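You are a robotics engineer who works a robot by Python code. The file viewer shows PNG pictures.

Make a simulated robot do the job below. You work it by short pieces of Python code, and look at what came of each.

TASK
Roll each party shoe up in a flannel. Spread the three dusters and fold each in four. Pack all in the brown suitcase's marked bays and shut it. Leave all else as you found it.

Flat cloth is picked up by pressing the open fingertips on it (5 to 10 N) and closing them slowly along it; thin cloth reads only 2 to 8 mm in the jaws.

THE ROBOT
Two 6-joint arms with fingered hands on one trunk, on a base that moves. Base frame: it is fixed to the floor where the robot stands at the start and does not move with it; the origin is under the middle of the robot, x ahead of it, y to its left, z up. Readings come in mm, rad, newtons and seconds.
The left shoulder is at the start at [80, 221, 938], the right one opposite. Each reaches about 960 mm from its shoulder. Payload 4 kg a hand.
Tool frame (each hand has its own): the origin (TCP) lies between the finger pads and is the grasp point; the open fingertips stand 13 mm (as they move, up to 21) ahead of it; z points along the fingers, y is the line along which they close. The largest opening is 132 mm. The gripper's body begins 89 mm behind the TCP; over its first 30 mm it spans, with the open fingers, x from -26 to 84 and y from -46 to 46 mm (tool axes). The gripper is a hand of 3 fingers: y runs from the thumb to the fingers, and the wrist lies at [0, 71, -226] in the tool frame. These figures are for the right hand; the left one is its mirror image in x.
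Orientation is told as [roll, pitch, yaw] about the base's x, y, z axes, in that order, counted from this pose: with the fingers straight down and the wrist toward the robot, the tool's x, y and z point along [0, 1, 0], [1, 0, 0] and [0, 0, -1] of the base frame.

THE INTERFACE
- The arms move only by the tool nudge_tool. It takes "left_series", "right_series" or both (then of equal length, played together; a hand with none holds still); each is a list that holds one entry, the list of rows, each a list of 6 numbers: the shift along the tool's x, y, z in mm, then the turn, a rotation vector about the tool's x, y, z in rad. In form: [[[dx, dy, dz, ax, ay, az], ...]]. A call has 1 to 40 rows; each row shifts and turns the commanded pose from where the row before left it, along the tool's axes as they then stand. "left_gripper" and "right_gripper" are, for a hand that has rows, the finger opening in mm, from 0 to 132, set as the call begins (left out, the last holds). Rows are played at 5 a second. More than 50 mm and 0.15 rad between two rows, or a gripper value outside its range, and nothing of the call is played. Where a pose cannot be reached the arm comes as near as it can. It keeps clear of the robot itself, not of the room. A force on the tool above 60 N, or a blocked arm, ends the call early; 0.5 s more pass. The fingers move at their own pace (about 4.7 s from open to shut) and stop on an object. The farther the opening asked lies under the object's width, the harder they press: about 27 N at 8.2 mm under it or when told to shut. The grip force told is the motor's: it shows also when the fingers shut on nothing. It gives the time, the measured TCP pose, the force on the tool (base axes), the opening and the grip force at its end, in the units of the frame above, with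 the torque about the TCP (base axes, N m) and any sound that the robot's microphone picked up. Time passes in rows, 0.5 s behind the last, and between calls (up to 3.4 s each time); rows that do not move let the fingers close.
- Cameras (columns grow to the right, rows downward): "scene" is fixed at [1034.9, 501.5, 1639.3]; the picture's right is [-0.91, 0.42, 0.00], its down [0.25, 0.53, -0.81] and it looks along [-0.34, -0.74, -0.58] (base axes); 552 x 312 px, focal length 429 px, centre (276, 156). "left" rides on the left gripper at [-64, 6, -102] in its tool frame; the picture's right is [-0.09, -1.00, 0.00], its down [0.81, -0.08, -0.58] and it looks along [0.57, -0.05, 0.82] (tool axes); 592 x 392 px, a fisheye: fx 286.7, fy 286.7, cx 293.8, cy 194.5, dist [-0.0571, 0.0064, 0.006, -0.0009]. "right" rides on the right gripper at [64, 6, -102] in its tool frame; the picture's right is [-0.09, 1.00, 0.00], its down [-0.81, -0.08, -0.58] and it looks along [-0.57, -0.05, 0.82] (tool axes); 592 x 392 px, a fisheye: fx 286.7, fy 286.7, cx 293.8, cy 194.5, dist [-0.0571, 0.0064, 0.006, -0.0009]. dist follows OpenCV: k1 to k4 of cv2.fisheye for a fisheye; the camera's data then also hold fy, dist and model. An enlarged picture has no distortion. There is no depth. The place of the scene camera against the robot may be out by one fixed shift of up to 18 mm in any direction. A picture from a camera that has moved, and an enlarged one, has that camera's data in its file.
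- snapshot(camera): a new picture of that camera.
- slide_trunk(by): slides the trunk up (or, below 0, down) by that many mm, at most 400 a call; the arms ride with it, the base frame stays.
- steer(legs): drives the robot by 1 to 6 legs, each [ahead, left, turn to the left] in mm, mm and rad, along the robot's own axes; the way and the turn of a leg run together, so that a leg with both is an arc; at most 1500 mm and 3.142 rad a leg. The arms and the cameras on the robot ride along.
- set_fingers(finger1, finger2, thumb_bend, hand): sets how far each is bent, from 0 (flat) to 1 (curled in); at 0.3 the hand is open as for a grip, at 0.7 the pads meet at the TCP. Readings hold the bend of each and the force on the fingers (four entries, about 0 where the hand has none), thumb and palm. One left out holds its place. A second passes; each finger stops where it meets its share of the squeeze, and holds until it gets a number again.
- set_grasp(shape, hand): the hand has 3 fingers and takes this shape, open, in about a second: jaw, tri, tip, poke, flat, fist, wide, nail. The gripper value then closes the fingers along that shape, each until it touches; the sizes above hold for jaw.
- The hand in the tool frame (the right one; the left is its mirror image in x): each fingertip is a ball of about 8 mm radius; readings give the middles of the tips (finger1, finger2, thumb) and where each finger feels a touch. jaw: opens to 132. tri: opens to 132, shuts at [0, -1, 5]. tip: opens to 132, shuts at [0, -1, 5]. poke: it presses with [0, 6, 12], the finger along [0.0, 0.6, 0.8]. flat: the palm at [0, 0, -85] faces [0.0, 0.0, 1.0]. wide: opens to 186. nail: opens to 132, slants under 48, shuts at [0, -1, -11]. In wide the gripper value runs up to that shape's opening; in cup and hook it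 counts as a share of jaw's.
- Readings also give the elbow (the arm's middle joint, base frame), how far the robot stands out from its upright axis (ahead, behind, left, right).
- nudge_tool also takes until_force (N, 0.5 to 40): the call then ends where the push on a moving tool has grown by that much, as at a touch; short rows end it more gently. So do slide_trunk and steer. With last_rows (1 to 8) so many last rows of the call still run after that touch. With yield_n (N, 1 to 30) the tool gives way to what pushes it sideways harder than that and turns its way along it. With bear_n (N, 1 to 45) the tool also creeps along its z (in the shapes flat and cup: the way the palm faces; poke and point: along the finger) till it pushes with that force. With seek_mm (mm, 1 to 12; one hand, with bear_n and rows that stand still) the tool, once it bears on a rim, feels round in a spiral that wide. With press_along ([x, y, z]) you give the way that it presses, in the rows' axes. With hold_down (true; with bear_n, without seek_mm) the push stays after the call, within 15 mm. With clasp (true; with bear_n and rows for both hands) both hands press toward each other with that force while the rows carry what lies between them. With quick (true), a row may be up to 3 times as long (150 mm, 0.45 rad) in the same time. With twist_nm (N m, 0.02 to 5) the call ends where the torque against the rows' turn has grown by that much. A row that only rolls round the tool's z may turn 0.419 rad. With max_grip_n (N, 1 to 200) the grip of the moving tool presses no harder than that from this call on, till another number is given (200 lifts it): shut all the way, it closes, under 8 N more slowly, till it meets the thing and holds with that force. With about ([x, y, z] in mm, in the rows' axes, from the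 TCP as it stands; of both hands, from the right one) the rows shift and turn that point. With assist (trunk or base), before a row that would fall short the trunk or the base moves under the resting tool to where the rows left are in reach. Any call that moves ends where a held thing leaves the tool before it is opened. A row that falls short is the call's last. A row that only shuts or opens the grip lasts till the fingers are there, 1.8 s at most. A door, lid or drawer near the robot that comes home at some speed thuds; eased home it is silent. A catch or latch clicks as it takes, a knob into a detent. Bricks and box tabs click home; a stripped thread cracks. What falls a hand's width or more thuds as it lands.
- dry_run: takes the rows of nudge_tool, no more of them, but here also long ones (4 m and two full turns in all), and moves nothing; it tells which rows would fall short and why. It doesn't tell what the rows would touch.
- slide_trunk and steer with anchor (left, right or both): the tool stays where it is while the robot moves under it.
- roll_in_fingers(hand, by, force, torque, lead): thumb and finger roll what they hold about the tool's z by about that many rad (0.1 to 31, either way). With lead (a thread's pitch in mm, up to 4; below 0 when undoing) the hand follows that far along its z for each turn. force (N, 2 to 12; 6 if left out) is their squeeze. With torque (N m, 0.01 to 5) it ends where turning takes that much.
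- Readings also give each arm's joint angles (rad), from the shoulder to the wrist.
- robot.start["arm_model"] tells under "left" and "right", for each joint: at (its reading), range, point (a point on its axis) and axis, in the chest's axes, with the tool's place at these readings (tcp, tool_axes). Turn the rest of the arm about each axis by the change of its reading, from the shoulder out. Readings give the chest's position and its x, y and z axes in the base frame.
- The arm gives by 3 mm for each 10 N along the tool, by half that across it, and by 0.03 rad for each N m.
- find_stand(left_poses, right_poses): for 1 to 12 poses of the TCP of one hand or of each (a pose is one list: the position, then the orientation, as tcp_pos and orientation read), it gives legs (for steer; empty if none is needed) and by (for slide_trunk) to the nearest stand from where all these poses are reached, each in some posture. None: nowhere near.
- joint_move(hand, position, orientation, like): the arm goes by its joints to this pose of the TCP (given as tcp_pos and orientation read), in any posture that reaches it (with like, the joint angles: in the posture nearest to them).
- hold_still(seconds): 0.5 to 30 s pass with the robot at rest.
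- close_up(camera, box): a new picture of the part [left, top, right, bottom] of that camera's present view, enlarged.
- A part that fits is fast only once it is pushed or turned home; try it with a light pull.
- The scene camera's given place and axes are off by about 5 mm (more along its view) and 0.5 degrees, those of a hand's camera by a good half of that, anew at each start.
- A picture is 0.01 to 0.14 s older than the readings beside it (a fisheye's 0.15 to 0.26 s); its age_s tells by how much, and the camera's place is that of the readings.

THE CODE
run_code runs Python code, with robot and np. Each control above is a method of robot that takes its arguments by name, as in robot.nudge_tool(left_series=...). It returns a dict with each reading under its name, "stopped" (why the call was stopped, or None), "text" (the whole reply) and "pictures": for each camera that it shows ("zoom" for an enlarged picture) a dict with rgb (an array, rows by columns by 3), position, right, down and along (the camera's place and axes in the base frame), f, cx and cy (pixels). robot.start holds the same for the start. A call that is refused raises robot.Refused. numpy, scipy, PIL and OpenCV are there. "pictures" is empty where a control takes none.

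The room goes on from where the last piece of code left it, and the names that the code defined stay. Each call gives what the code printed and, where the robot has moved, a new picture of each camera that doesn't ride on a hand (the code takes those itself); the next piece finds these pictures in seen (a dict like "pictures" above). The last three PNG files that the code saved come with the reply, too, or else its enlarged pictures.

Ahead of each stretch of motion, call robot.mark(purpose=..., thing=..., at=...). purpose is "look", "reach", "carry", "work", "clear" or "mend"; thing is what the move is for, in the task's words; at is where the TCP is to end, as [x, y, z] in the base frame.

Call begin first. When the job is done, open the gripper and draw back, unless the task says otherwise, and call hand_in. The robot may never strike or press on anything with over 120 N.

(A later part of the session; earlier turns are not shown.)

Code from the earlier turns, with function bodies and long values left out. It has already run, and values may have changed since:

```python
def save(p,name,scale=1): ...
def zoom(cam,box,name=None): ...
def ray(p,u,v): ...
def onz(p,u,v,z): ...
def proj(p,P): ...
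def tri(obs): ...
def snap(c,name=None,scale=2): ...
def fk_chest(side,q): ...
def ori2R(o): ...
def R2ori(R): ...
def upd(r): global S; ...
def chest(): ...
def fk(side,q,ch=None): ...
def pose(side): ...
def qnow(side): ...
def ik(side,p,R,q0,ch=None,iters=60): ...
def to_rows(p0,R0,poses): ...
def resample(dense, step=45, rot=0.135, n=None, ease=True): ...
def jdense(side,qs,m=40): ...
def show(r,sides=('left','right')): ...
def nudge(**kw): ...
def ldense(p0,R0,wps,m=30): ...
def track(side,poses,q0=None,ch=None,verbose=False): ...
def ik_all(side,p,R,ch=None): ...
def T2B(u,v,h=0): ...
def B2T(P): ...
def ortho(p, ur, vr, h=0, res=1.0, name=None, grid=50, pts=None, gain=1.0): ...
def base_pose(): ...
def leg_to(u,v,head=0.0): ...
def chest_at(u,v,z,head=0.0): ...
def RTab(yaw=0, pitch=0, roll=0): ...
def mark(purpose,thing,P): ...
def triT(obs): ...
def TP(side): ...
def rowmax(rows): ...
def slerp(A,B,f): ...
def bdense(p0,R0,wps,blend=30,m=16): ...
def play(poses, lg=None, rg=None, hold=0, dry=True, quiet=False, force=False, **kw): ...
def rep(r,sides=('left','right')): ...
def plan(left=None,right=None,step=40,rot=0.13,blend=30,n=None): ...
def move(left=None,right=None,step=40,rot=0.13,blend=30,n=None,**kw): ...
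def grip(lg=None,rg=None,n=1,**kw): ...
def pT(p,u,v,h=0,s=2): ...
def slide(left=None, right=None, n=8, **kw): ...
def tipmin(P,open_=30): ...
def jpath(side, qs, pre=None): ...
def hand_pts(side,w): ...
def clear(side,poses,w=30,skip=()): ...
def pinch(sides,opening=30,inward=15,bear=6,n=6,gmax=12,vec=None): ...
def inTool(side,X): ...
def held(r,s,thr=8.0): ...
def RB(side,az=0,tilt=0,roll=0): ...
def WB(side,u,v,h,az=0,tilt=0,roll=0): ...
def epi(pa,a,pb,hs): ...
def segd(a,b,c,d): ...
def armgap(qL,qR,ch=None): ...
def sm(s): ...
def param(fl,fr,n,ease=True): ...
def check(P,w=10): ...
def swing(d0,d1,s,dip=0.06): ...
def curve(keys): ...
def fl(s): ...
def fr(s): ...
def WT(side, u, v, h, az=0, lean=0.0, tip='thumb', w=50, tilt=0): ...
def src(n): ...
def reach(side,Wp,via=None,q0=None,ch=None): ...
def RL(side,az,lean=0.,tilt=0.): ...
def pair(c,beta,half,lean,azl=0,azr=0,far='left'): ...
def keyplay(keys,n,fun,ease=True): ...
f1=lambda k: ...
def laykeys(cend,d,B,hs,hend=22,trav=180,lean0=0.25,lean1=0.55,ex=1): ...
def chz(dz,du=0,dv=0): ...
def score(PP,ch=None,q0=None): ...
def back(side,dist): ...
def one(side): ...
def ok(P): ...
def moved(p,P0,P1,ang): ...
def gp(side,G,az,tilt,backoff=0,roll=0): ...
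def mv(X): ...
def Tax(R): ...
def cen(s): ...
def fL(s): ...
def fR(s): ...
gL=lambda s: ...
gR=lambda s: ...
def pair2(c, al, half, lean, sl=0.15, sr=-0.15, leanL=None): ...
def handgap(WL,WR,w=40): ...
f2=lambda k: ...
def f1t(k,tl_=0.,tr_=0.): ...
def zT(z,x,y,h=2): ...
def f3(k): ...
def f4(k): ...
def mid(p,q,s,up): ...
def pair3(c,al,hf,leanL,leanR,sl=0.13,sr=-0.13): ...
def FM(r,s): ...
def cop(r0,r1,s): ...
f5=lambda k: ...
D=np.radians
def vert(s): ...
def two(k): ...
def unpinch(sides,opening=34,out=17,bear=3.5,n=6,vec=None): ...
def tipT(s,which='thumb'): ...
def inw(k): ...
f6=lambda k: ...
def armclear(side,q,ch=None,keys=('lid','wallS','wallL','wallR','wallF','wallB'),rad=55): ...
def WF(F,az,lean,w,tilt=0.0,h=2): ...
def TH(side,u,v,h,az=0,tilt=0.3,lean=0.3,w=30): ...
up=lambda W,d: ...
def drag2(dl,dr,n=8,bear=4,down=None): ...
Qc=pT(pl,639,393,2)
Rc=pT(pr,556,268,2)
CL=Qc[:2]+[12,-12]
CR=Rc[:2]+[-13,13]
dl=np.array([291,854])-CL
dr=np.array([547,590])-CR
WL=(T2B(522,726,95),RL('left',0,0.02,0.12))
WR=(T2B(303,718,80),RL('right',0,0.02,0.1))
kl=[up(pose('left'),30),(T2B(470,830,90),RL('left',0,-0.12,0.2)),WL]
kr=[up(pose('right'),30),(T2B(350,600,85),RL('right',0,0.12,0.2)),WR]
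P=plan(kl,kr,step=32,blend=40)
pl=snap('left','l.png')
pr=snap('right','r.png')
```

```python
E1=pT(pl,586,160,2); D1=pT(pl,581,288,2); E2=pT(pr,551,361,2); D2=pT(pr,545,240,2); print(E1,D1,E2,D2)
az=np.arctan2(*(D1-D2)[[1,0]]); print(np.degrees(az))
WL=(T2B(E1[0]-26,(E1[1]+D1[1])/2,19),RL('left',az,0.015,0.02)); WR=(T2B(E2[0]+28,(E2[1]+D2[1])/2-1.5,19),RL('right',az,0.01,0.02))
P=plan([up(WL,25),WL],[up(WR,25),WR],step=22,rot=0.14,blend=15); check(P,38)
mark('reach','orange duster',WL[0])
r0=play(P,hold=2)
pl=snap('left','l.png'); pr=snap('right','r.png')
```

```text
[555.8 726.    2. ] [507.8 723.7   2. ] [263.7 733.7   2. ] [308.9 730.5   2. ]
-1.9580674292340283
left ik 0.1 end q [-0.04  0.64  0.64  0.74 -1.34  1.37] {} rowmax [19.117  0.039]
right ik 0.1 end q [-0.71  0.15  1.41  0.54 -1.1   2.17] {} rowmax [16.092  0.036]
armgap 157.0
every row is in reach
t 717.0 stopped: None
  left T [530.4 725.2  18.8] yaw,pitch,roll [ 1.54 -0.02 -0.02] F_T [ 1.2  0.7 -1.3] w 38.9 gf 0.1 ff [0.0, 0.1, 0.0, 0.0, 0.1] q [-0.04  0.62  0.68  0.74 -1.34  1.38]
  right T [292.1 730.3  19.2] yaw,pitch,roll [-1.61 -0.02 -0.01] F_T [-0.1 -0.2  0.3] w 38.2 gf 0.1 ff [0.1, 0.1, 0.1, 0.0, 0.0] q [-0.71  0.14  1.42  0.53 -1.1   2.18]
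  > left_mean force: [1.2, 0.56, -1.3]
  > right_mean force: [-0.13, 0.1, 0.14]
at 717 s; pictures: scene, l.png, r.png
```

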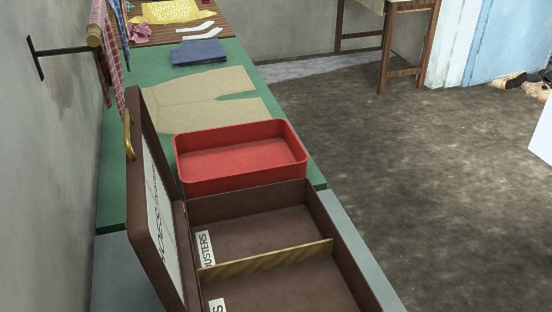

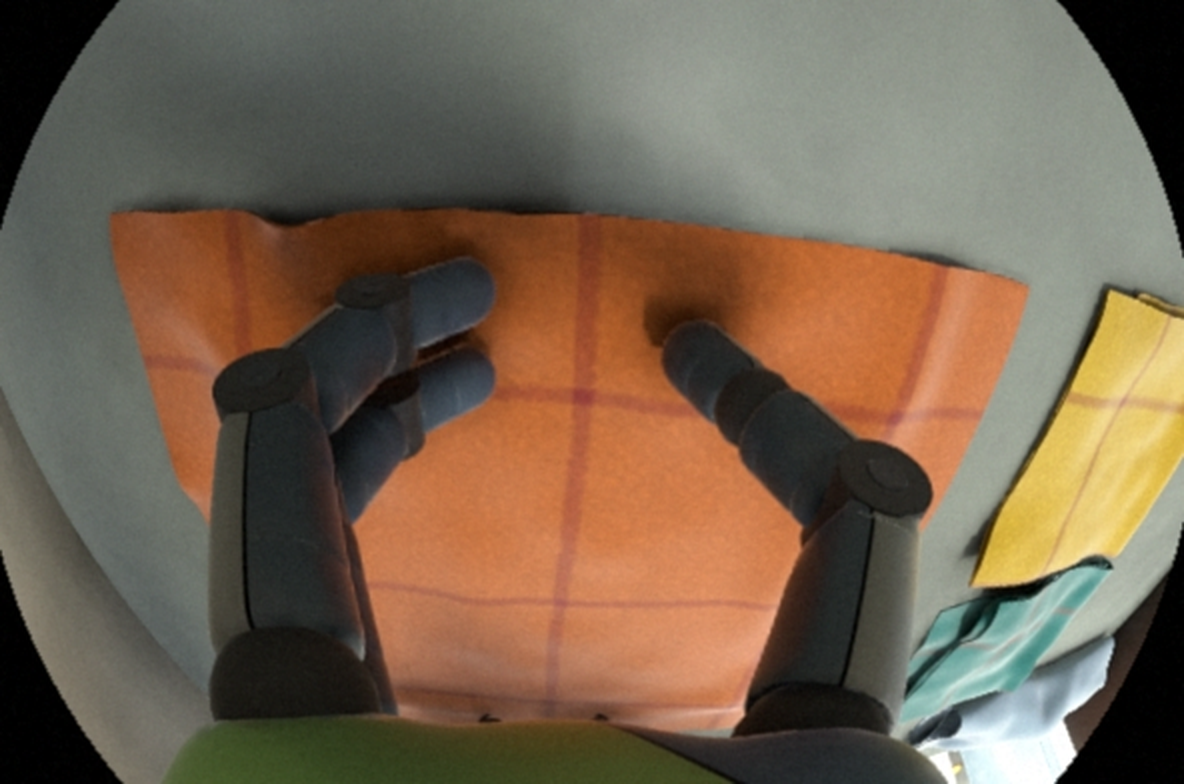

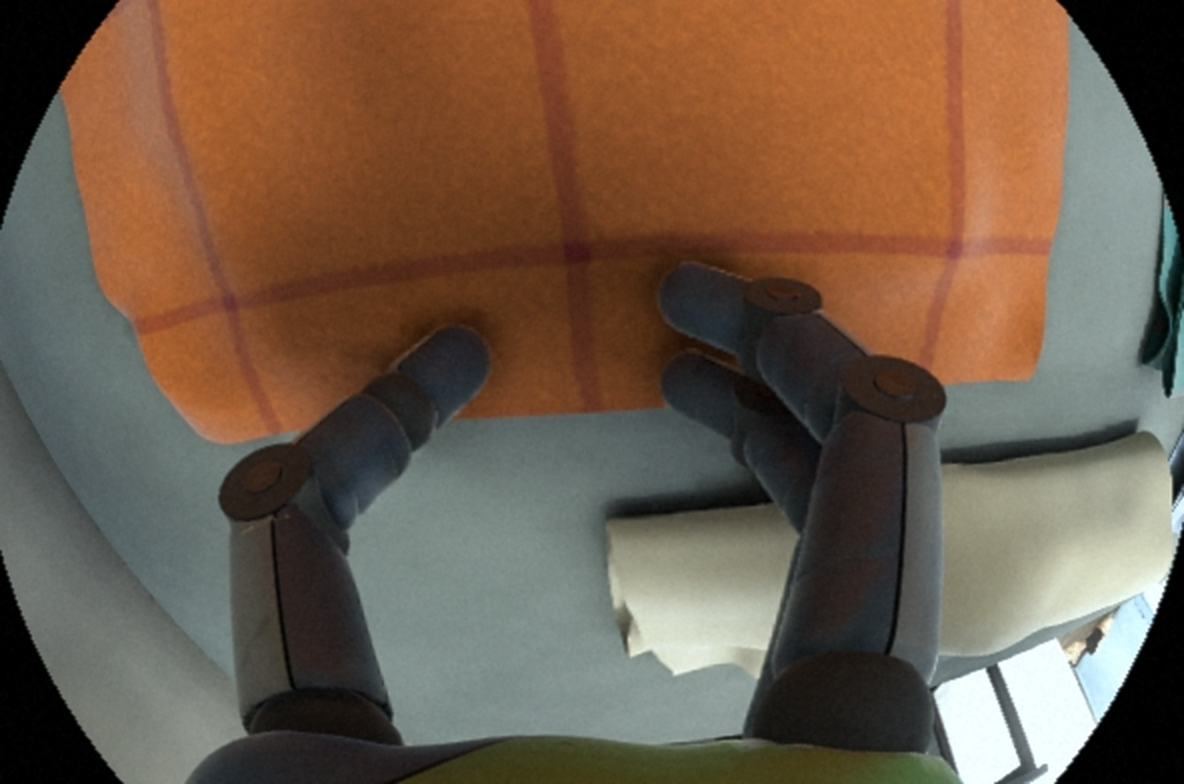

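```python
mark('work','orange duster',pose('left')[0])
r=slide(left=(0,-1.3,-2),right=(1,-1.5,-2),n=1)
r1=grip(38,38,n=5,bear_n=7)
print(cop(r0,r1,'left'),cop(r0,r1,'right'))
r=grip(0,0,n=11,bear_n=7,max_grip_n=12); print(held(r,'left'),held(r,'right'),r['left_fingertips'],r['right_fingertips'])
pl=snap('left','l.png'); pr=snap('right','r.png')
```

```text
t 718.3 stopped: None
  left T [530.5 723.6  17.4] yaw,pitch,roll [ 1.54 -0.02 -0.02] F_T [ 1.6  0.5 -1. ] w 38.9 gf 0.1 ff [0.1, 0.0, 0.0, 0.0, 0.0] q [-0.04  0.62  0.67  0.74 -1.34  1.38]
  right T [292.9 728.5  17.9] yaw,pitch,roll [-1.61 -0.02 -0.01] F_T [-0.4  0.   0.1] w 38.2 gf 0.0 ff [0.1, 0.0, 0.0, 0.0, 0.0] q [-0.71  0.14  1.42  0.54 -1.1   2.17]
t 719.9 stopped: None
  left T [531.  724.2  14.5] yaw,pitch,roll [ 1.54 -0.02 -0.01] F_T [-0.9  1.4  9.2] w 39.4 gf 0.0 ff [0.1, 0.0, 0.0, 0.1, 0.1] q [-0.04  0.64  0.63  0.74 -1.32  1.37]
  right T [292.8 728.7  14.9] yaw,pitch,roll [-1.61 -0.02 -0.01] F_T [-0.2 -0.2  5.5] w 38.8 gf 0.1 ff [0.0, 0.0, 0.0, 0.0, 0.0] q [-0.71  0.14  1.4   0.54 -1.09  2.16]
  > left_mean force: [0.76, 1.28, 5.71]
  > right_mean force: [-0.66, -0.07, 5.31]
Fz 10.6 x -4 y 28 Fz 5.2 x -5 y 26
t 724.8 stopped: None
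  left T [530.8 723.5  14.8] yaw,pitch,roll [ 1.54 -0.03 -0.02] F_T [0.3 1.8 7.1] w 0.0 gf 11.9 ff [0.0, 0.0, 0.0, 0.0, 0.0] q [-0.04  0.64  0.63  0.74 -1.32  1.36]
  right T [294.  728.9  14.7] yaw,pitch,roll [-1.61 -0.03 -0.01] F_T [ 1.2 -0.3  6.8] w 0.0 gf 11.9 ff [0.0, 0.0, 0.1, 0.0, 0.1] q [-0.7   0.14  1.4   0.54 -1.08  2.16]
  > left_mean force: [0.57, 1.5, 6.72]
  > right_mean force: [1.24, -0.57, 6.13]
True True [[-12.0, 2.1, 5.1], [12.0, 3.4, 4.9], [0.2, -8.1, 2.5]] [[12.0, 4.0, 5.4], [-12.0, 4.2, 5.0], [-0.5, -9.3, 3.2]]
at 725 s; pictures: scene, l.png, r.png
```

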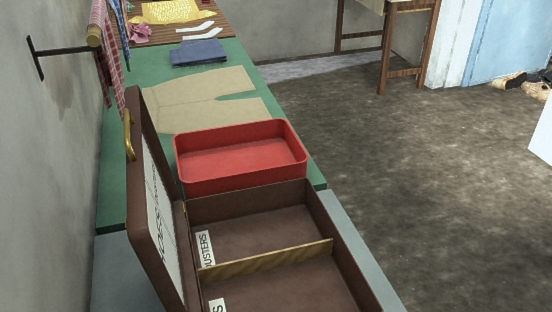

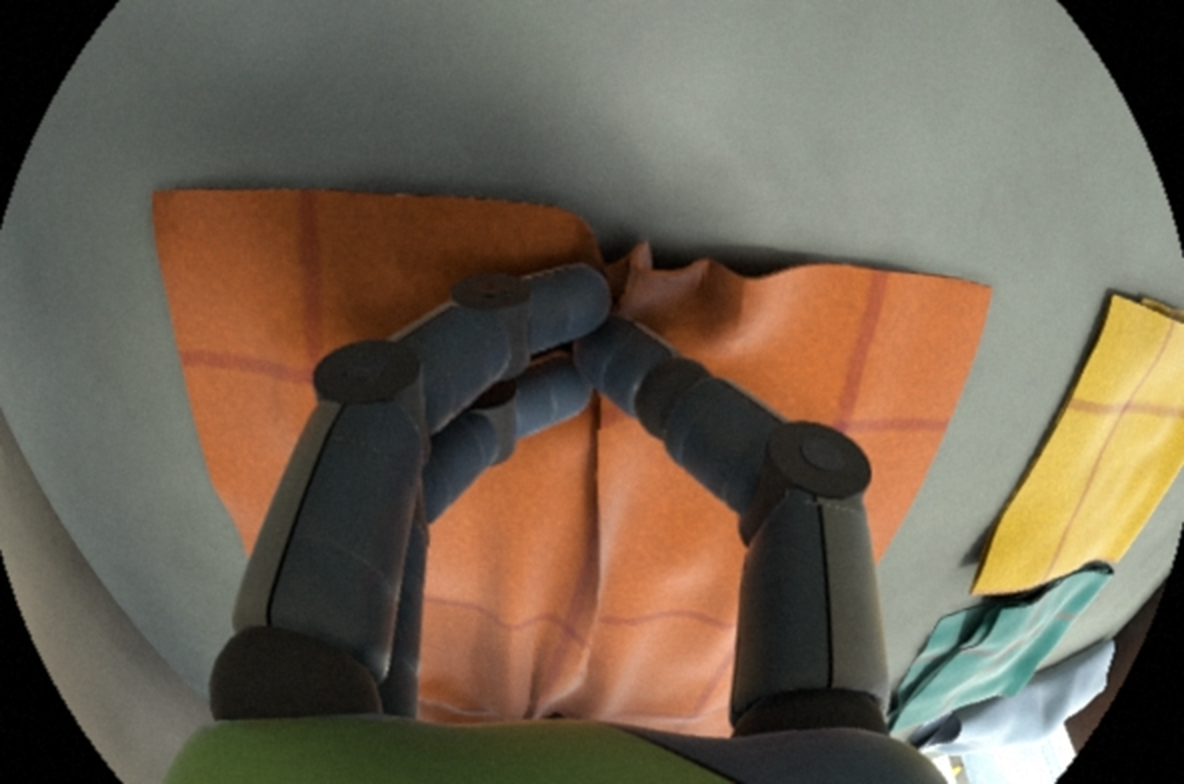

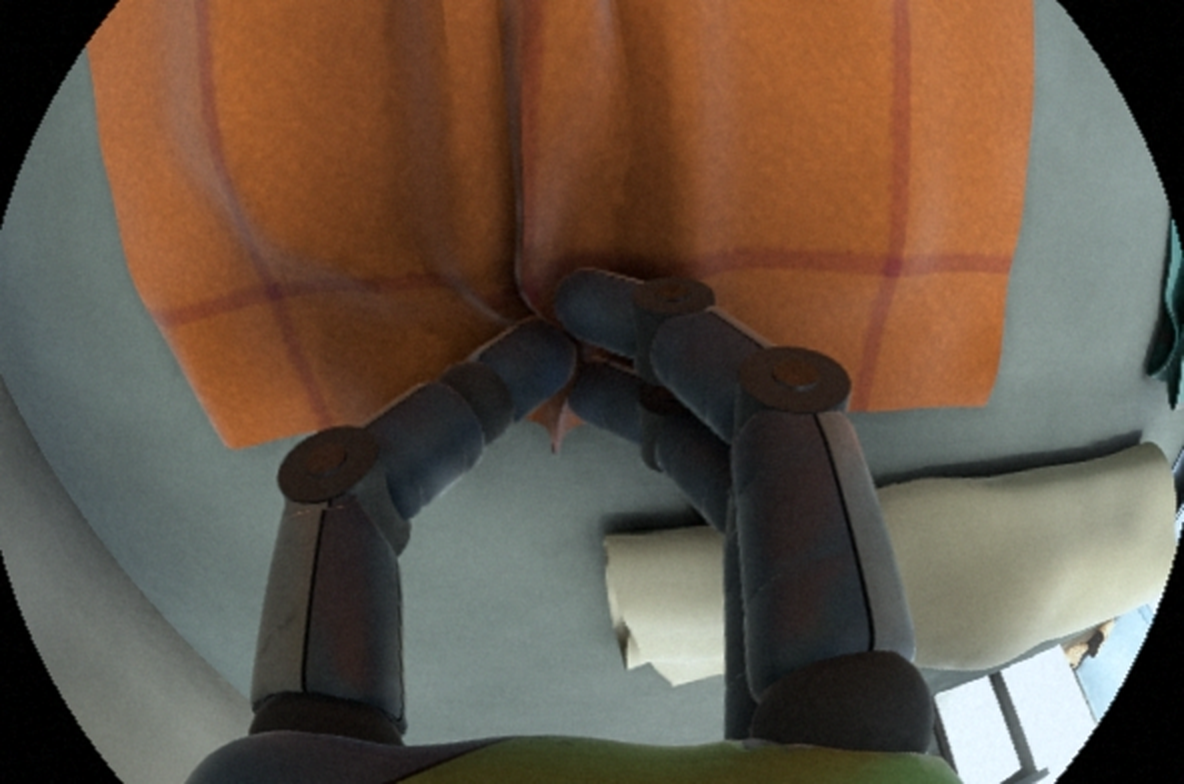

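```python
half=np.linalg.norm(pose('left')[0]-pose('right')[0])/2
c0=(TP('left')+TP('right'))/2; b0=np.arctan2(*(TP('left')-TP('right'))[[1,0]]); print(half,c0,np.degrees(b0))
k0=[list(c0)+[b0,0.01,0],[c0[0],c0[1],50,b0,0.01,0]]
r=play(keyplay(k0,3,f1)); print(r['left_fingertips'],r['right_fingertips'])
pl=snap('left','l.png'); pr=snap('right','r.png')
```

```text
118.40318830166693 [412.4  726.2   14.75] -1.3063496397066718
t 726.0 stopped: None
  left T [530.1 723.7  46.4] yaw,pitch,roll [ 1.54  0.01 -0.  ] F_T [ 1.2  0.5 -1.9] w 0.0 gf 12.3 ff [0.1, 0.1, 0.1, 0.0, 0.0] q [-0.04  0.61  0.8   0.71 -1.44  1.48]
  right T [293.3 728.   45.7] yaw,pitch,roll [-1.59  0.   -0.02] F_T [-0.7 -0.1 -0.5] w 0.0 gf 12.3 ff [0.0, 0.0, 0.0, 0.0, 0.0] q [-0.7   0.15  1.49  0.54 -1.2   2.2 ]
[[-11.4, 0.5, 5.0], [11.5, 0.7, 4.0], [-0.2, -4.5, 1.9]] [[12.0, 4.0, 5.4], [-12.0, 4.2, 5.0], [0.3, -7.3, 4.0]]
at 726 s; pictures: scene, l.png, r.png
```

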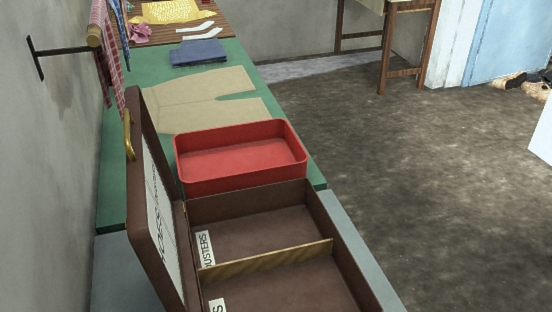

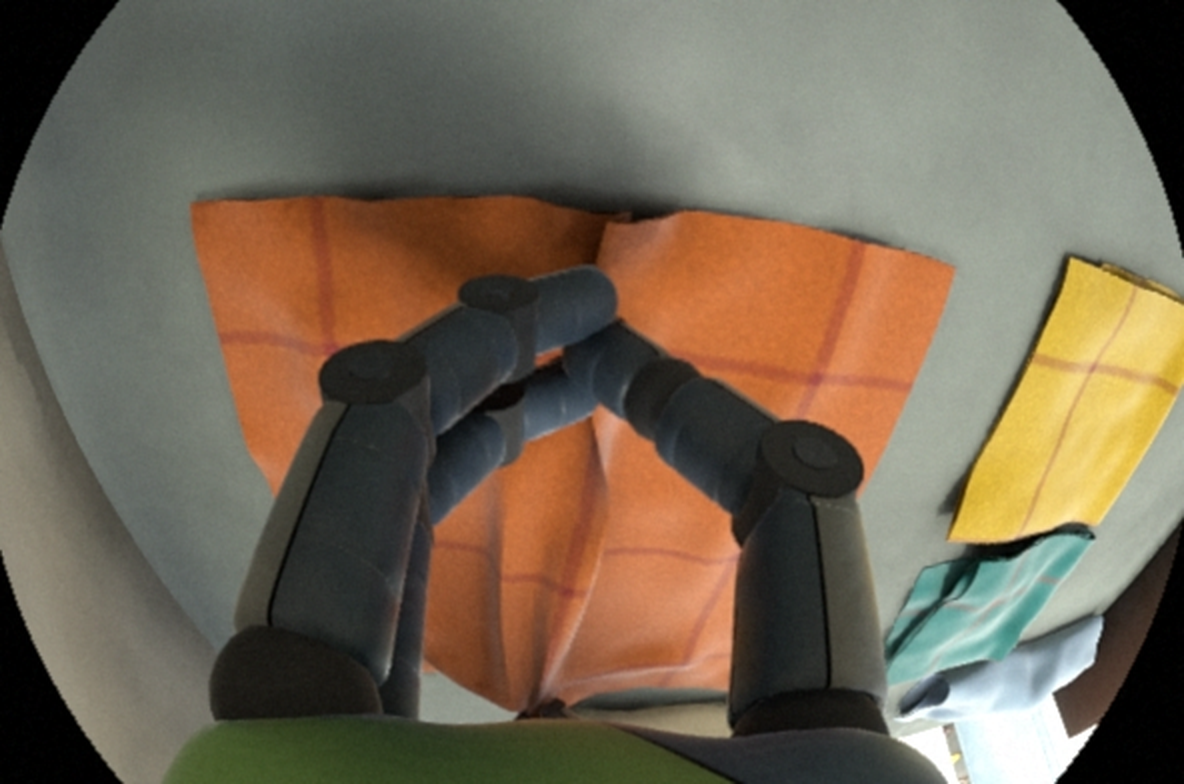

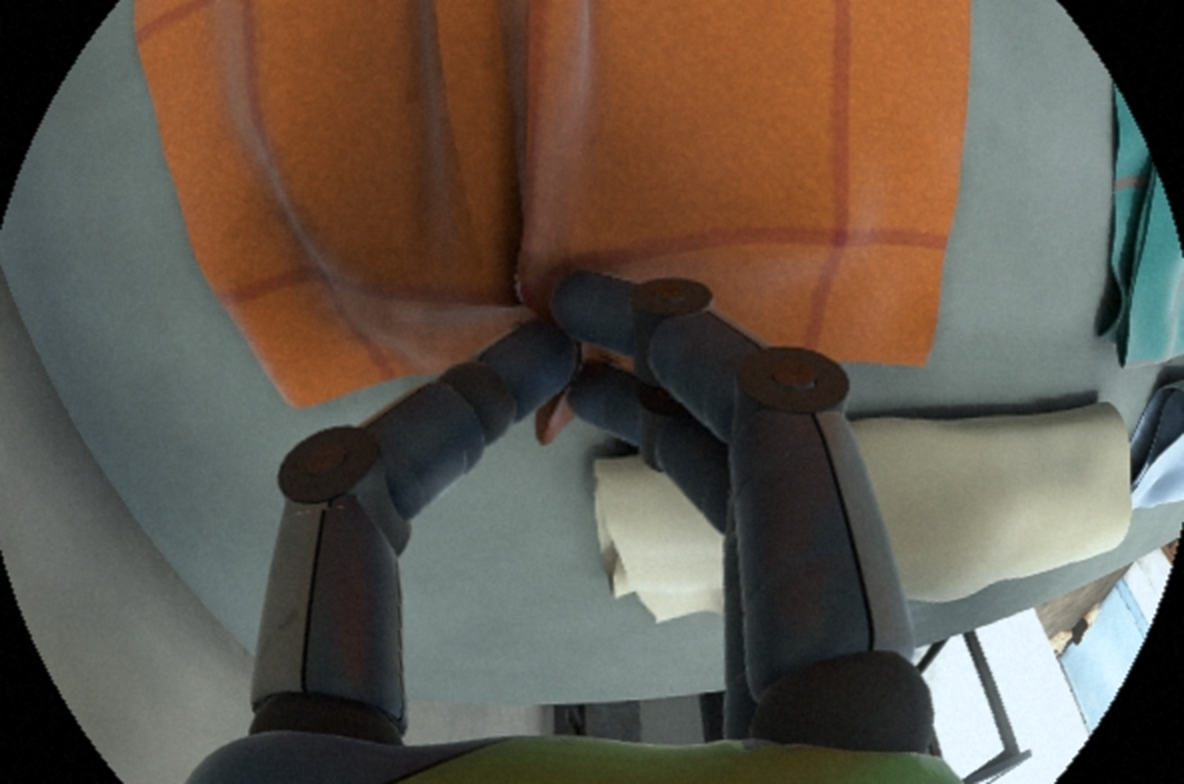

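```python
a=pT(pl,322,270,2); b=pT(pl,838,310,2); print(a,b,(a+b)/2,pT(pl,608,223,10),pT(pl,560,203,2),pT(pl,720,213,2))
mark('mend','orange duster',T2B(524,724,15))
WL=(T2B(524,(a[1]+b[1])/2,30),RL('left',az,0.0,0.02))
r0=play(plan([WL],None,n=7),lg=42,hold=2)
pl=snap('left','l.png')
```

```text
[530.5 803.1   2. ] [526.4 646.    2. ] [528.45 724.55   2.  ] [549.1 719.8  10. ] [551.3 732.3   2. ] [552.2 689.3   2. ]
t 728.0 stopped: None
  left T [524.3 724.2  30.2] yaw,pitch,roll [ 1.54 -0.02  0.  ] F_T [ 1.5  0.7 -1.7] w 41.7 gf 0.0 ff [0.0, 0.0, 0.0, 0.0, 0.1] q [-0.05  0.57  0.81  0.71 -1.4   1.45]
  > left_mean force: [1.61, 0.56, -1.37]
  > right_mean force: [-0.5, -0.1, -0.22]
at 728 s; pictures: scene, l.png
```

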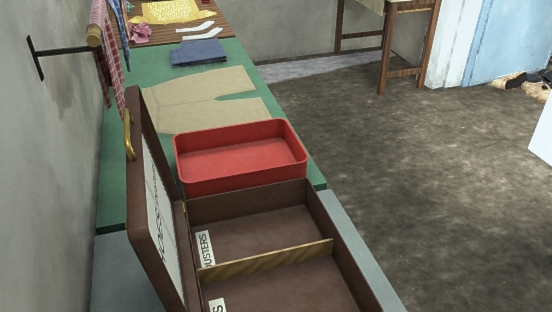

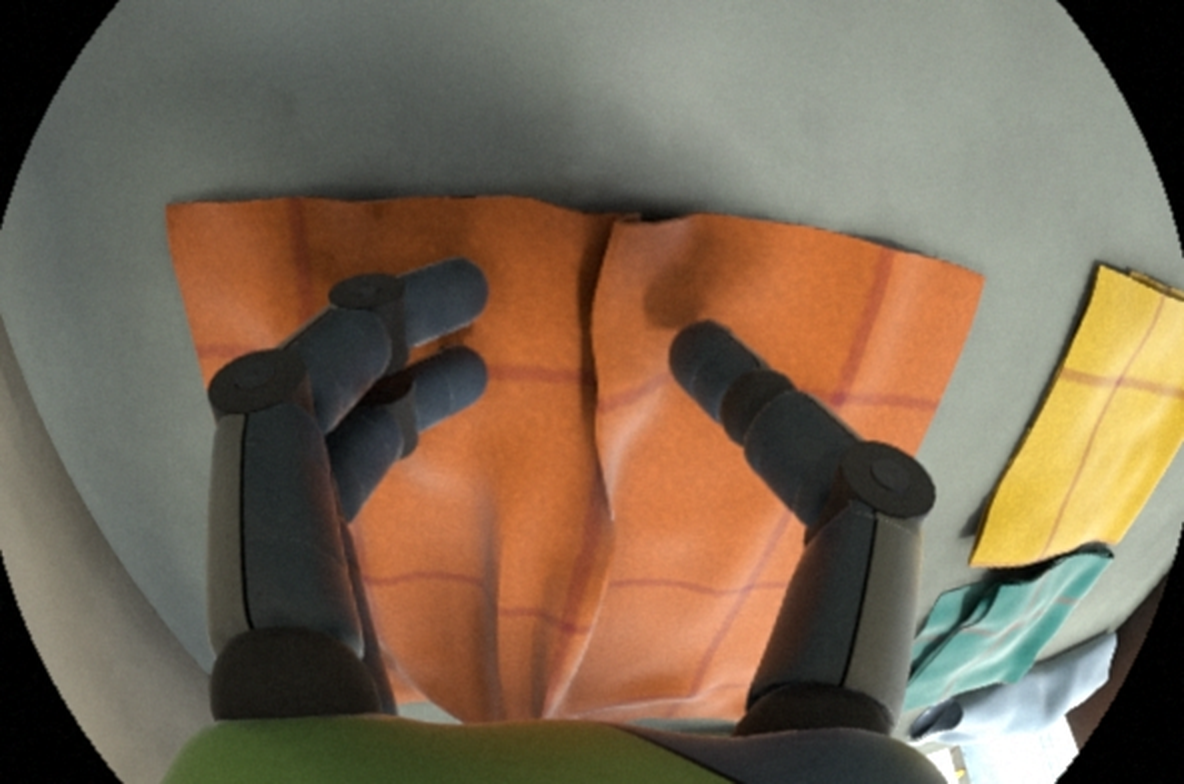

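```python
WL=(T2B(527,724.5,17),RL('left',az,0.0,0.02))
r=play(plan([WL],None,n=3),lg=33,quiet=True)
r1=grip(33,n=4,bear_n=6); print(cop(r0,r1,'left'))
r=grip(0,n=10,bear_n=6,max_grip_n=12); print(r['left_fingertips'])
pl=snap('left','l.png')
```

```text
t 730.2 stopped: None
  left T [527.9 724.8  14.7] yaw,pitch,roll [ 1.54 -0.02  0.  ] F_T [-0.3  1.1  6.8] w 33.3 gf 0.1 ff [0.1, 0.0, 0.0, 0.0, 0.1] q [-0.05  0.62  0.67  0.72 -1.33  1.38]
  > left_mean force: [0.42, 0.86, 4.65]
  > right_mean force: [-0.53, -0.06, -0.25]
Fz 8.5 x -1 y 12
t 734.4 stopped: None
  left T [528.5 724.4  15.4] yaw,pitch,roll [ 1.53 -0.03 -0.  ] F_T [ 1.1 -0.3  5.1] w 0.0 gf 11.7 ff [0.0, 0.1, 0.1, 0.0, 0.0] q [-0.04  0.62  0.68  0.72 -1.34  1.38]
  > left_mean force: [0.7, -0.65, 5.7]
  > right_mean force: [-0.52, -0.09, -0.24]
[[-11.5, 7.2, 5.4], [12.8, 6.7, 5.3], [0.3, -9.4, 4.9]]
at 734 s; pictures: scene, l.png
```

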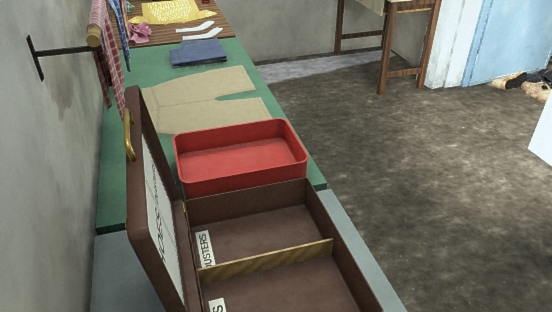

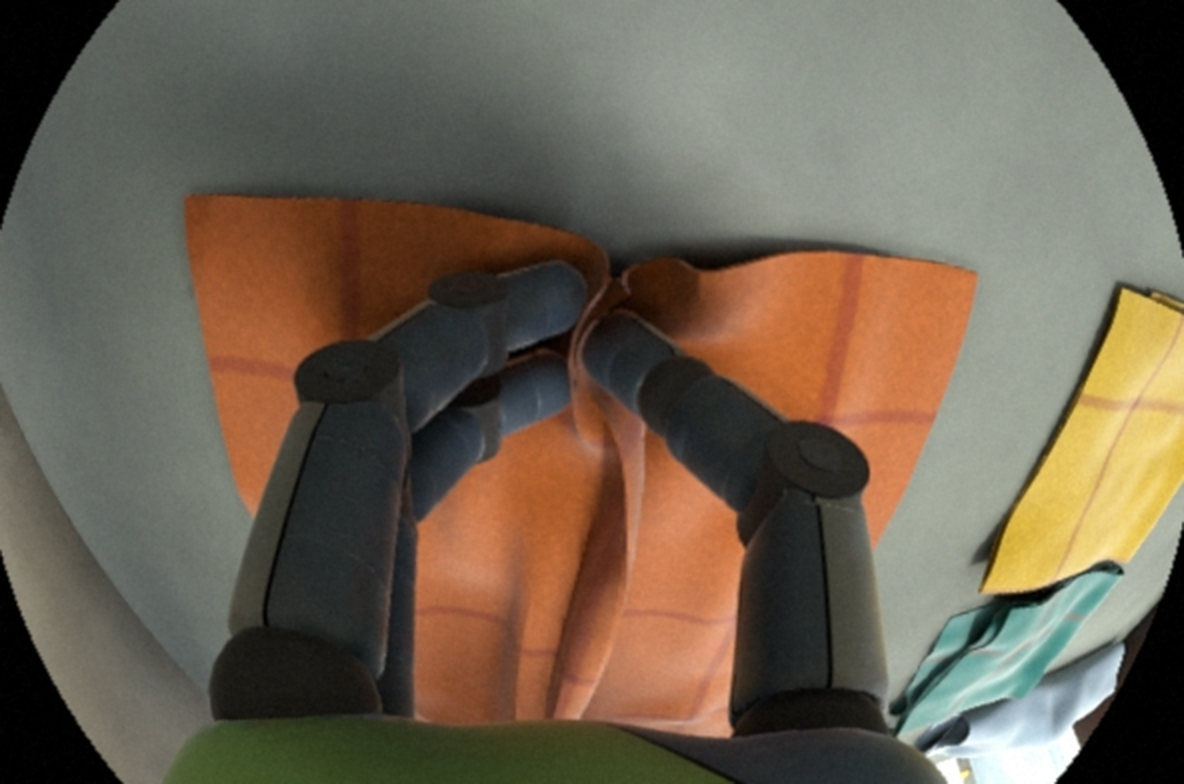

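```python
cl,cr=TP('left'),TP('right'); half=np.linalg.norm((cl-cr)[:2])/2; c0=(cl+cr)/2; b0=np.arctan2(*(cl-cr)[[1,0]]); print(half,c0,np.degrees(b0))
def f7(k):  # u,v,h,beta,lean,extra,dh(left lower)
    W=pair(k[:3],k[3],half+k[5],k[4]); return {'left':(W['left'][0]-[0,0,k[6]/2],W['left'][1]),'right':(W['right'][0]+[0,0,k[6]/2],W['right'][1])}
B1=D(42); d1=np.array([np.sin(B1),-np.cos(B1)]); cend=np.array([487,657.]); cpt=lambda t: list(cend-d1*t)
kb=[cpt(165)+[161,B1,-0.2,1.5,12],cpt(124)+[132,B1,-0.28,1.5,12],cpt(66)+[82,B1,-0.4,1.5,8],cpt(20)+[36,B1,-0.46,1,2],cpt(0)+[23,B1,-0.46,1,0]]
ka=[list(c0)+[b0,0.0,0,cr[2]-cl[2]],[c0[0],c0[1],70,b0,0,1,14],[c0[0]-4,c0[1]+6,130,b0+0.08,-0.03,1.5,12],[392,755,164,D(20),-0.1,1.5,12],kb[0]]
Pa=keyplay(ka,16,f7); Pb=keyplay(kb,14,f7)
check({s:Pa[s]+Pb[s] for s in Pa},5); print(score({s:Pa[s]+Pb[s] for s in Pa}))
```

```text
117.71300905167618 [410.8  726.15  30.4 ] -0.8518286025508619
left ik 42.9 end q [-0.17  0.79  0.49  0.15 -1.07  2.42] {'wall': (23.7, 29)} rowmax [23.211  0.122]
right ik 2.1 end q [-0.14  0.78  0.21  0.89 -1.78  0.79] {} rowmax [19.651  0.122]
armgap 150.0
left hand would fall short: row 27, 28, 29, 30 (row 27: the arm is stretched; short by 16.0 mm and 0.017 rad; the last pose is in reach with the trunk moved by -100.0 mm; with assist the robot looks for a place from which the rows are in reach)
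{'left': (42.9, 'q5', 1.64, 'q6', 2.42, 'elb', 0.3), 'right': (2.1, 'q5', 1.96, 'q6', 2.25, 'elb', 0.21)}
at 734 s; pictures: scene
```

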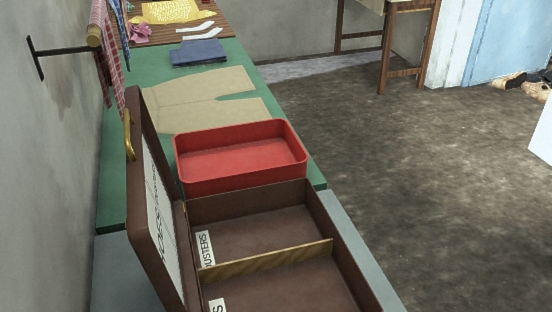

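```python
def mk(cend,B1,le):
    d1=np.array([np.sin(B1),-np.cos(B1)]); cend=np.array(cend,float); cpt=lambda t: list(cend-d1*t)
    kb=[cpt(165)+[161,B1,-0.12,1.5,12],cpt(124)+[132,B1,-0.2,1.5,12],cpt(66)+[82,B1,le+0.04,1.5,8],cpt(20)+[36,B1,le,1,2],cpt(0)+[23,B1,le,1,0]]
    ka=[list(c0)+[b0,0.0,0,cr[2]-cl[2]],[c0[0],c0[1],70,b0,0,1,14],[c0[0]-4,c0[1]+6,130,b0+0.08,-0.03,1.5,12],[(c0[0]+kb[0][0])/2,(c0[1]+kb[0][1])/2,164,B1/2,-0.08,1.5,12],kb[0]]
    return keyplay(ka,16,f7),keyplay(kb,14,f7)
for cend,B1,le in (((470,668),D(42),-0.3),((462,660),D(42),-0.35),((465,655),D(36),-0.35),((458,672),D(42),-0.38)):
    Pa,Pb=mk(cend,B1,le); PP={s:Pa[s]+Pb[s] for s in Pa}; print(cend,np.degrees(B1),le,score(PP),clear('left',PP['left'],5),B2T(Pa['right'][-1][0]).round(),B2T(Pb['right'][-1][0]).round())
```

```text
(470, 668) 42.0 -0.3 {'left': (2.2, 'q5', 1.64, 'q6', 2.3, 'elb', 0.21), 'right': (0.1, 'q5', 1.92, 'q6', 2.25, 'elb', 0.85)} {} [271. 711. 167.] [382. 589.  23.]
(462, 660) 42.0 -0.35 {'left': (3.9, 'q5', 1.64, 'q6', 2.34, 'elb', 0.19), 'right': (0.1, 'q5', 1.94, 'q6', 2.25, 'elb', 0.84)} {} [263. 703. 167.] [374. 581.  23.]
(465, 655) 36.0 -0.35 {'left': (15.4, 'q5', 1.65, 'q6', 2.25, 'elb', 0.32), 'right': (0.1, 'q5', 1.86, 'q6', 2.25, 'elb', 0.95)} {} [272. 718. 167.] [369. 585.  23.]
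(458, 672) 42.0 -0.38 {'left': (3.9, 'q5', 1.65, 'q6', 2.34, 'elb', 0.18), 'right': (0.1, 'q5', 1.93, 'q6', 2.25, 'elb', 0.8)} {} [259. 715. 167.] [370. 593.  23.]
at 734 s; pictures: none, as the robot has not moved
```

```python
def mk(cend,B1,le,tr=157):
    d1=np.array([np.sin(B1),-np.cos(B1)]); cend=np.array(cend,float); cpt=lambda t: list(cend-d1*t)
    kb=[cpt(tr)+[158,B1,-0.12,1.5,12],cpt(0.75*tr)+[131,B1,-0.2,1.5,12],cpt(0.4*tr)+[82,B1,le+0.04,1.5,8],cpt(19)+[36,B1,le,1,2],cpt(0)+[23,B1,le,1,0]]
    ka=[list(c0)+[b0,0.0,0,cr[2]-cl[2]],[c0[0],c0[1],70,b0,0,1,14],[c0[0]-4,c0[1]+6,130,b0+0.08,-0.03,1.5,12],[(c0[0]+kb[0][0])/2,(c0[1]+kb[0][1])/2,164,B1/2,-0.08,1.5,12],kb[0]]
    return keyplay(ka,16,f7),keyplay(kb,14,f7)
B1=D(45); cend=(467,668)
Pa,Pb=mk(cend,B1,-0.3); PP={s:Pa[s]+Pb[s] for s in Pa}; print(score(PP)); check(PP,5)
mark('work','orange duster',Pa['left'][-1][0])
r=play(Pa,hold=1); print(held(r,'left'),held(r,'right'))
pl=snap('left','l.png'); pr=snap('right','r.png')
```

```text
{'left': (0.1, 'q5', 1.63, 'q6', 2.36, 'elb', 0.42), 'right': (0.1, 'q5', 1.98, 'q6', 2.25, 'elb', 0.8)}
left ik 0.1 end q [-0.12  0.79  0.42  0.31 -0.91  2.32] {} rowmax [25.567  0.115]
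right ik 0.1 end q [-0.21  0.5   0.8   0.83 -1.88  1.01] {} rowmax [18.984  0.115]
armgap 150.0
every row is in reach
t 738.3 stopped: None
  left T [439.9 864.4 148.8] yaw,pitch,roll [2.35 0.09 0.08] F_T [ 1.1  0.1 -1.5] w 0.0 gf 11.8 ff [0.0, 0.0, 0.0, 0.0, 0.0] q [ 0.16  0.24  1.69  0.46 -1.57  2.28]
  right T [272.1 694.6 164. ] yaw,pitch,roll [-0.79  0.09  0.08] F_T [0.2 0.6 0.2] w 0.0 gf 12.2 ff [0.1, 0.0, 0.1, 0.0, 0.0] q [-0.57  0.22  1.7   0.88 -1.96  1.7 ]
True True
at 739 s; pictures: scene, l.png, r.png
```

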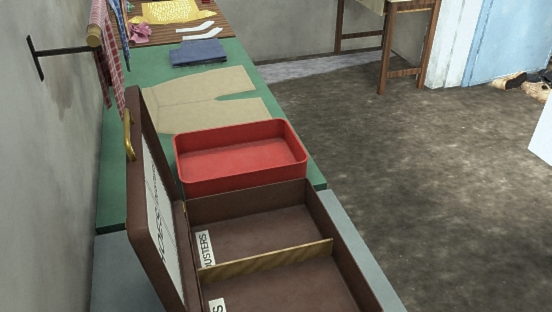

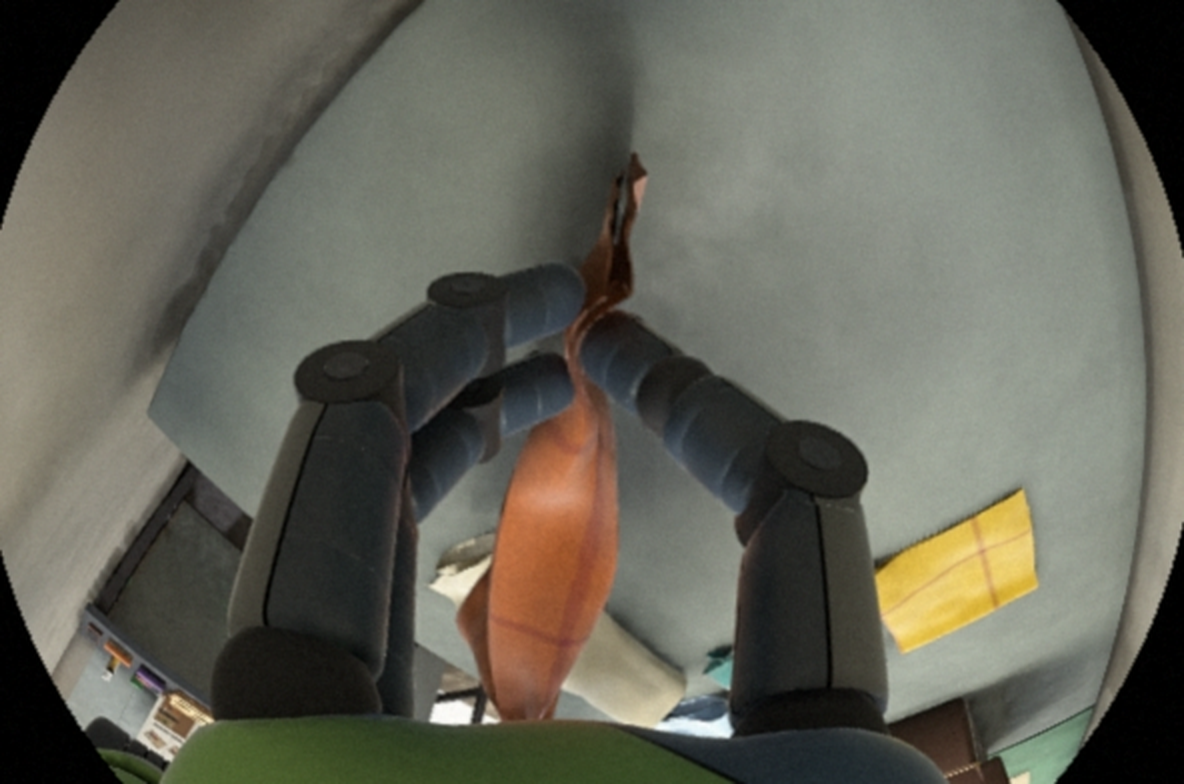

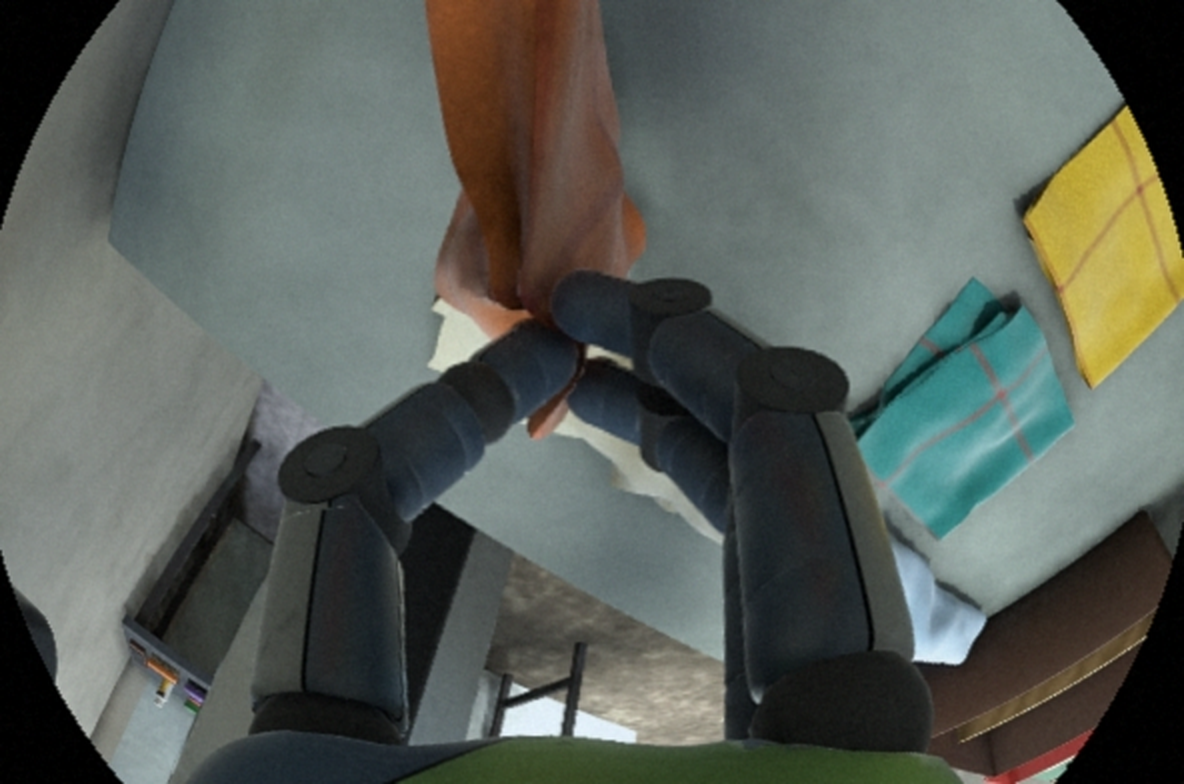

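```python
e=np.array([np.cos(B1),np.sin(B1),0])
r=slide(left=e*3,right=-e*3,n=2,until_force=3)
pl=snap('left','l.png'); pr=snap('right','r.png'); print(np.linalg.norm((TP('left')-TP('right'))[:2])/2-half)
```

```text
t 740.9 stopped: None
  left T [442.  866.8 148.9] yaw,pitch,roll [2.35 0.1  0.08] F_T [-0.2 -0.6 -1.4] w 0.0 gf 12.1 ff [0.0, 0.0, 0.0, 0.1, 0.0] q [ 0.17  0.25  1.68  0.46 -1.57  2.28]
  right T [270.  692.9 164.4] yaw,pitch,roll [-0.79  0.08  0.08] F_T [0.7 0.8 0.1] w 0.0 gf 12.2 ff [0.0, 0.0, 0.0, 0.1, 0.0] q [-0.57  0.22  1.71  0.88 -1.96  1.7 ]
4.582953678088529
at 742 s; pictures: scene, l.png, r.png
```

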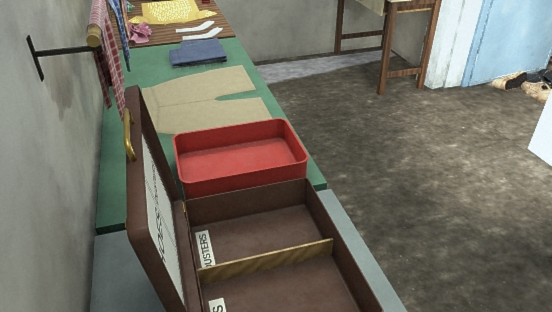

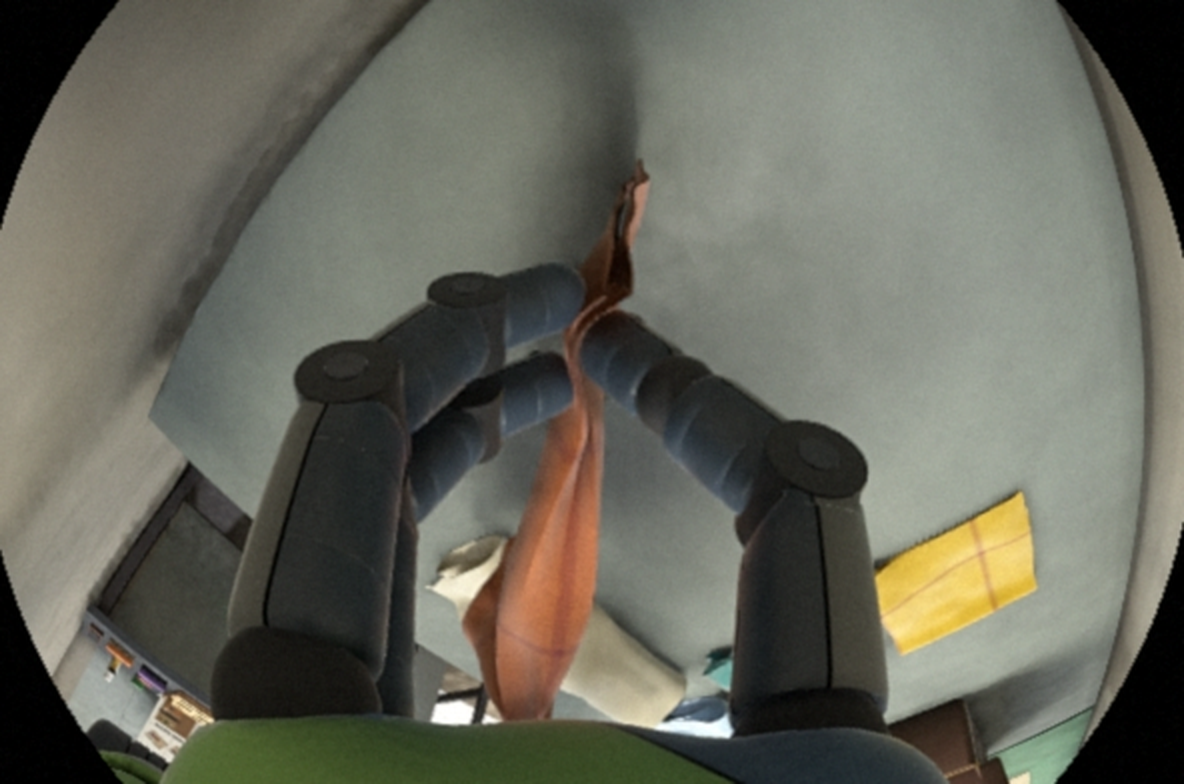

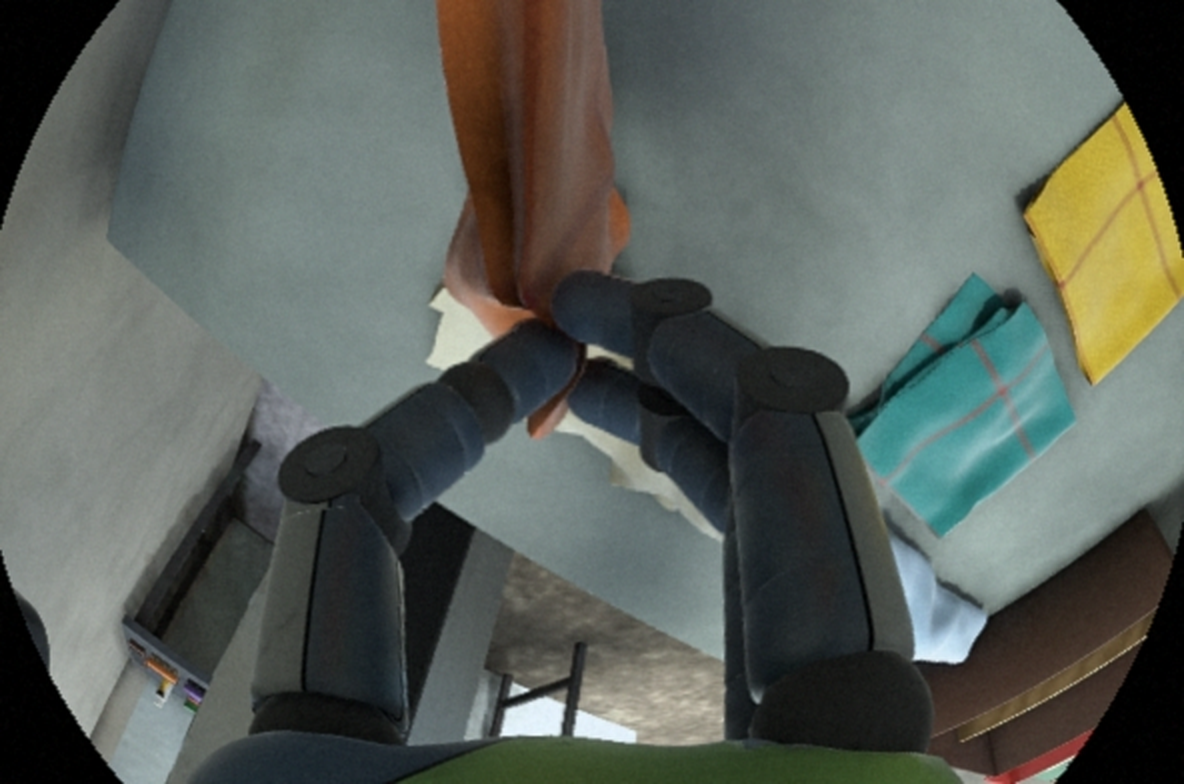

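```python
half+=3.5
Pa,Pb=mk(cend,B1,-0.3); check(Pb,5)
mark('work','orange duster',Pb['left'][-1][0])
r=play(Pb)
pl=snap('left','l.png'); pr=snap('right','r.png')
```

```text
left ik 0.1 end q [-0.11  0.81  0.37  0.32 -0.89  2.3 ] {} rowmax [18.093  0.023]
right ik 0.0 end q [-0.2   0.49  0.83  0.83 -1.89  1.01] {} rowmax [18.984  0.023]
armgap 233.0
every row is in reach
t 745.5 stopped: None
  left T [554.9 754.2  22.7] yaw,pitch,roll [2.33 0.21 0.21] F_T [-0.1 -0.5 -0.8] w 0.0 gf 12.3 ff [0.0, 0.1, 0.0, 0.1, 0.1] q [-0.11  0.77  0.47  0.31 -0.93  2.32]
  right T [380.4 582.   22.2] yaw,pitch,roll [-0.81  0.21  0.22] F_T [1.3 0.6 0.5] w 0.0 gf 11.5 ff [0.1, 0.0, 0.0, 0.0, 0.0] q [-0.2   0.48  0.85  0.84 -1.89  1.02]
at 746 s; pictures: scene, l.png, r.png
```

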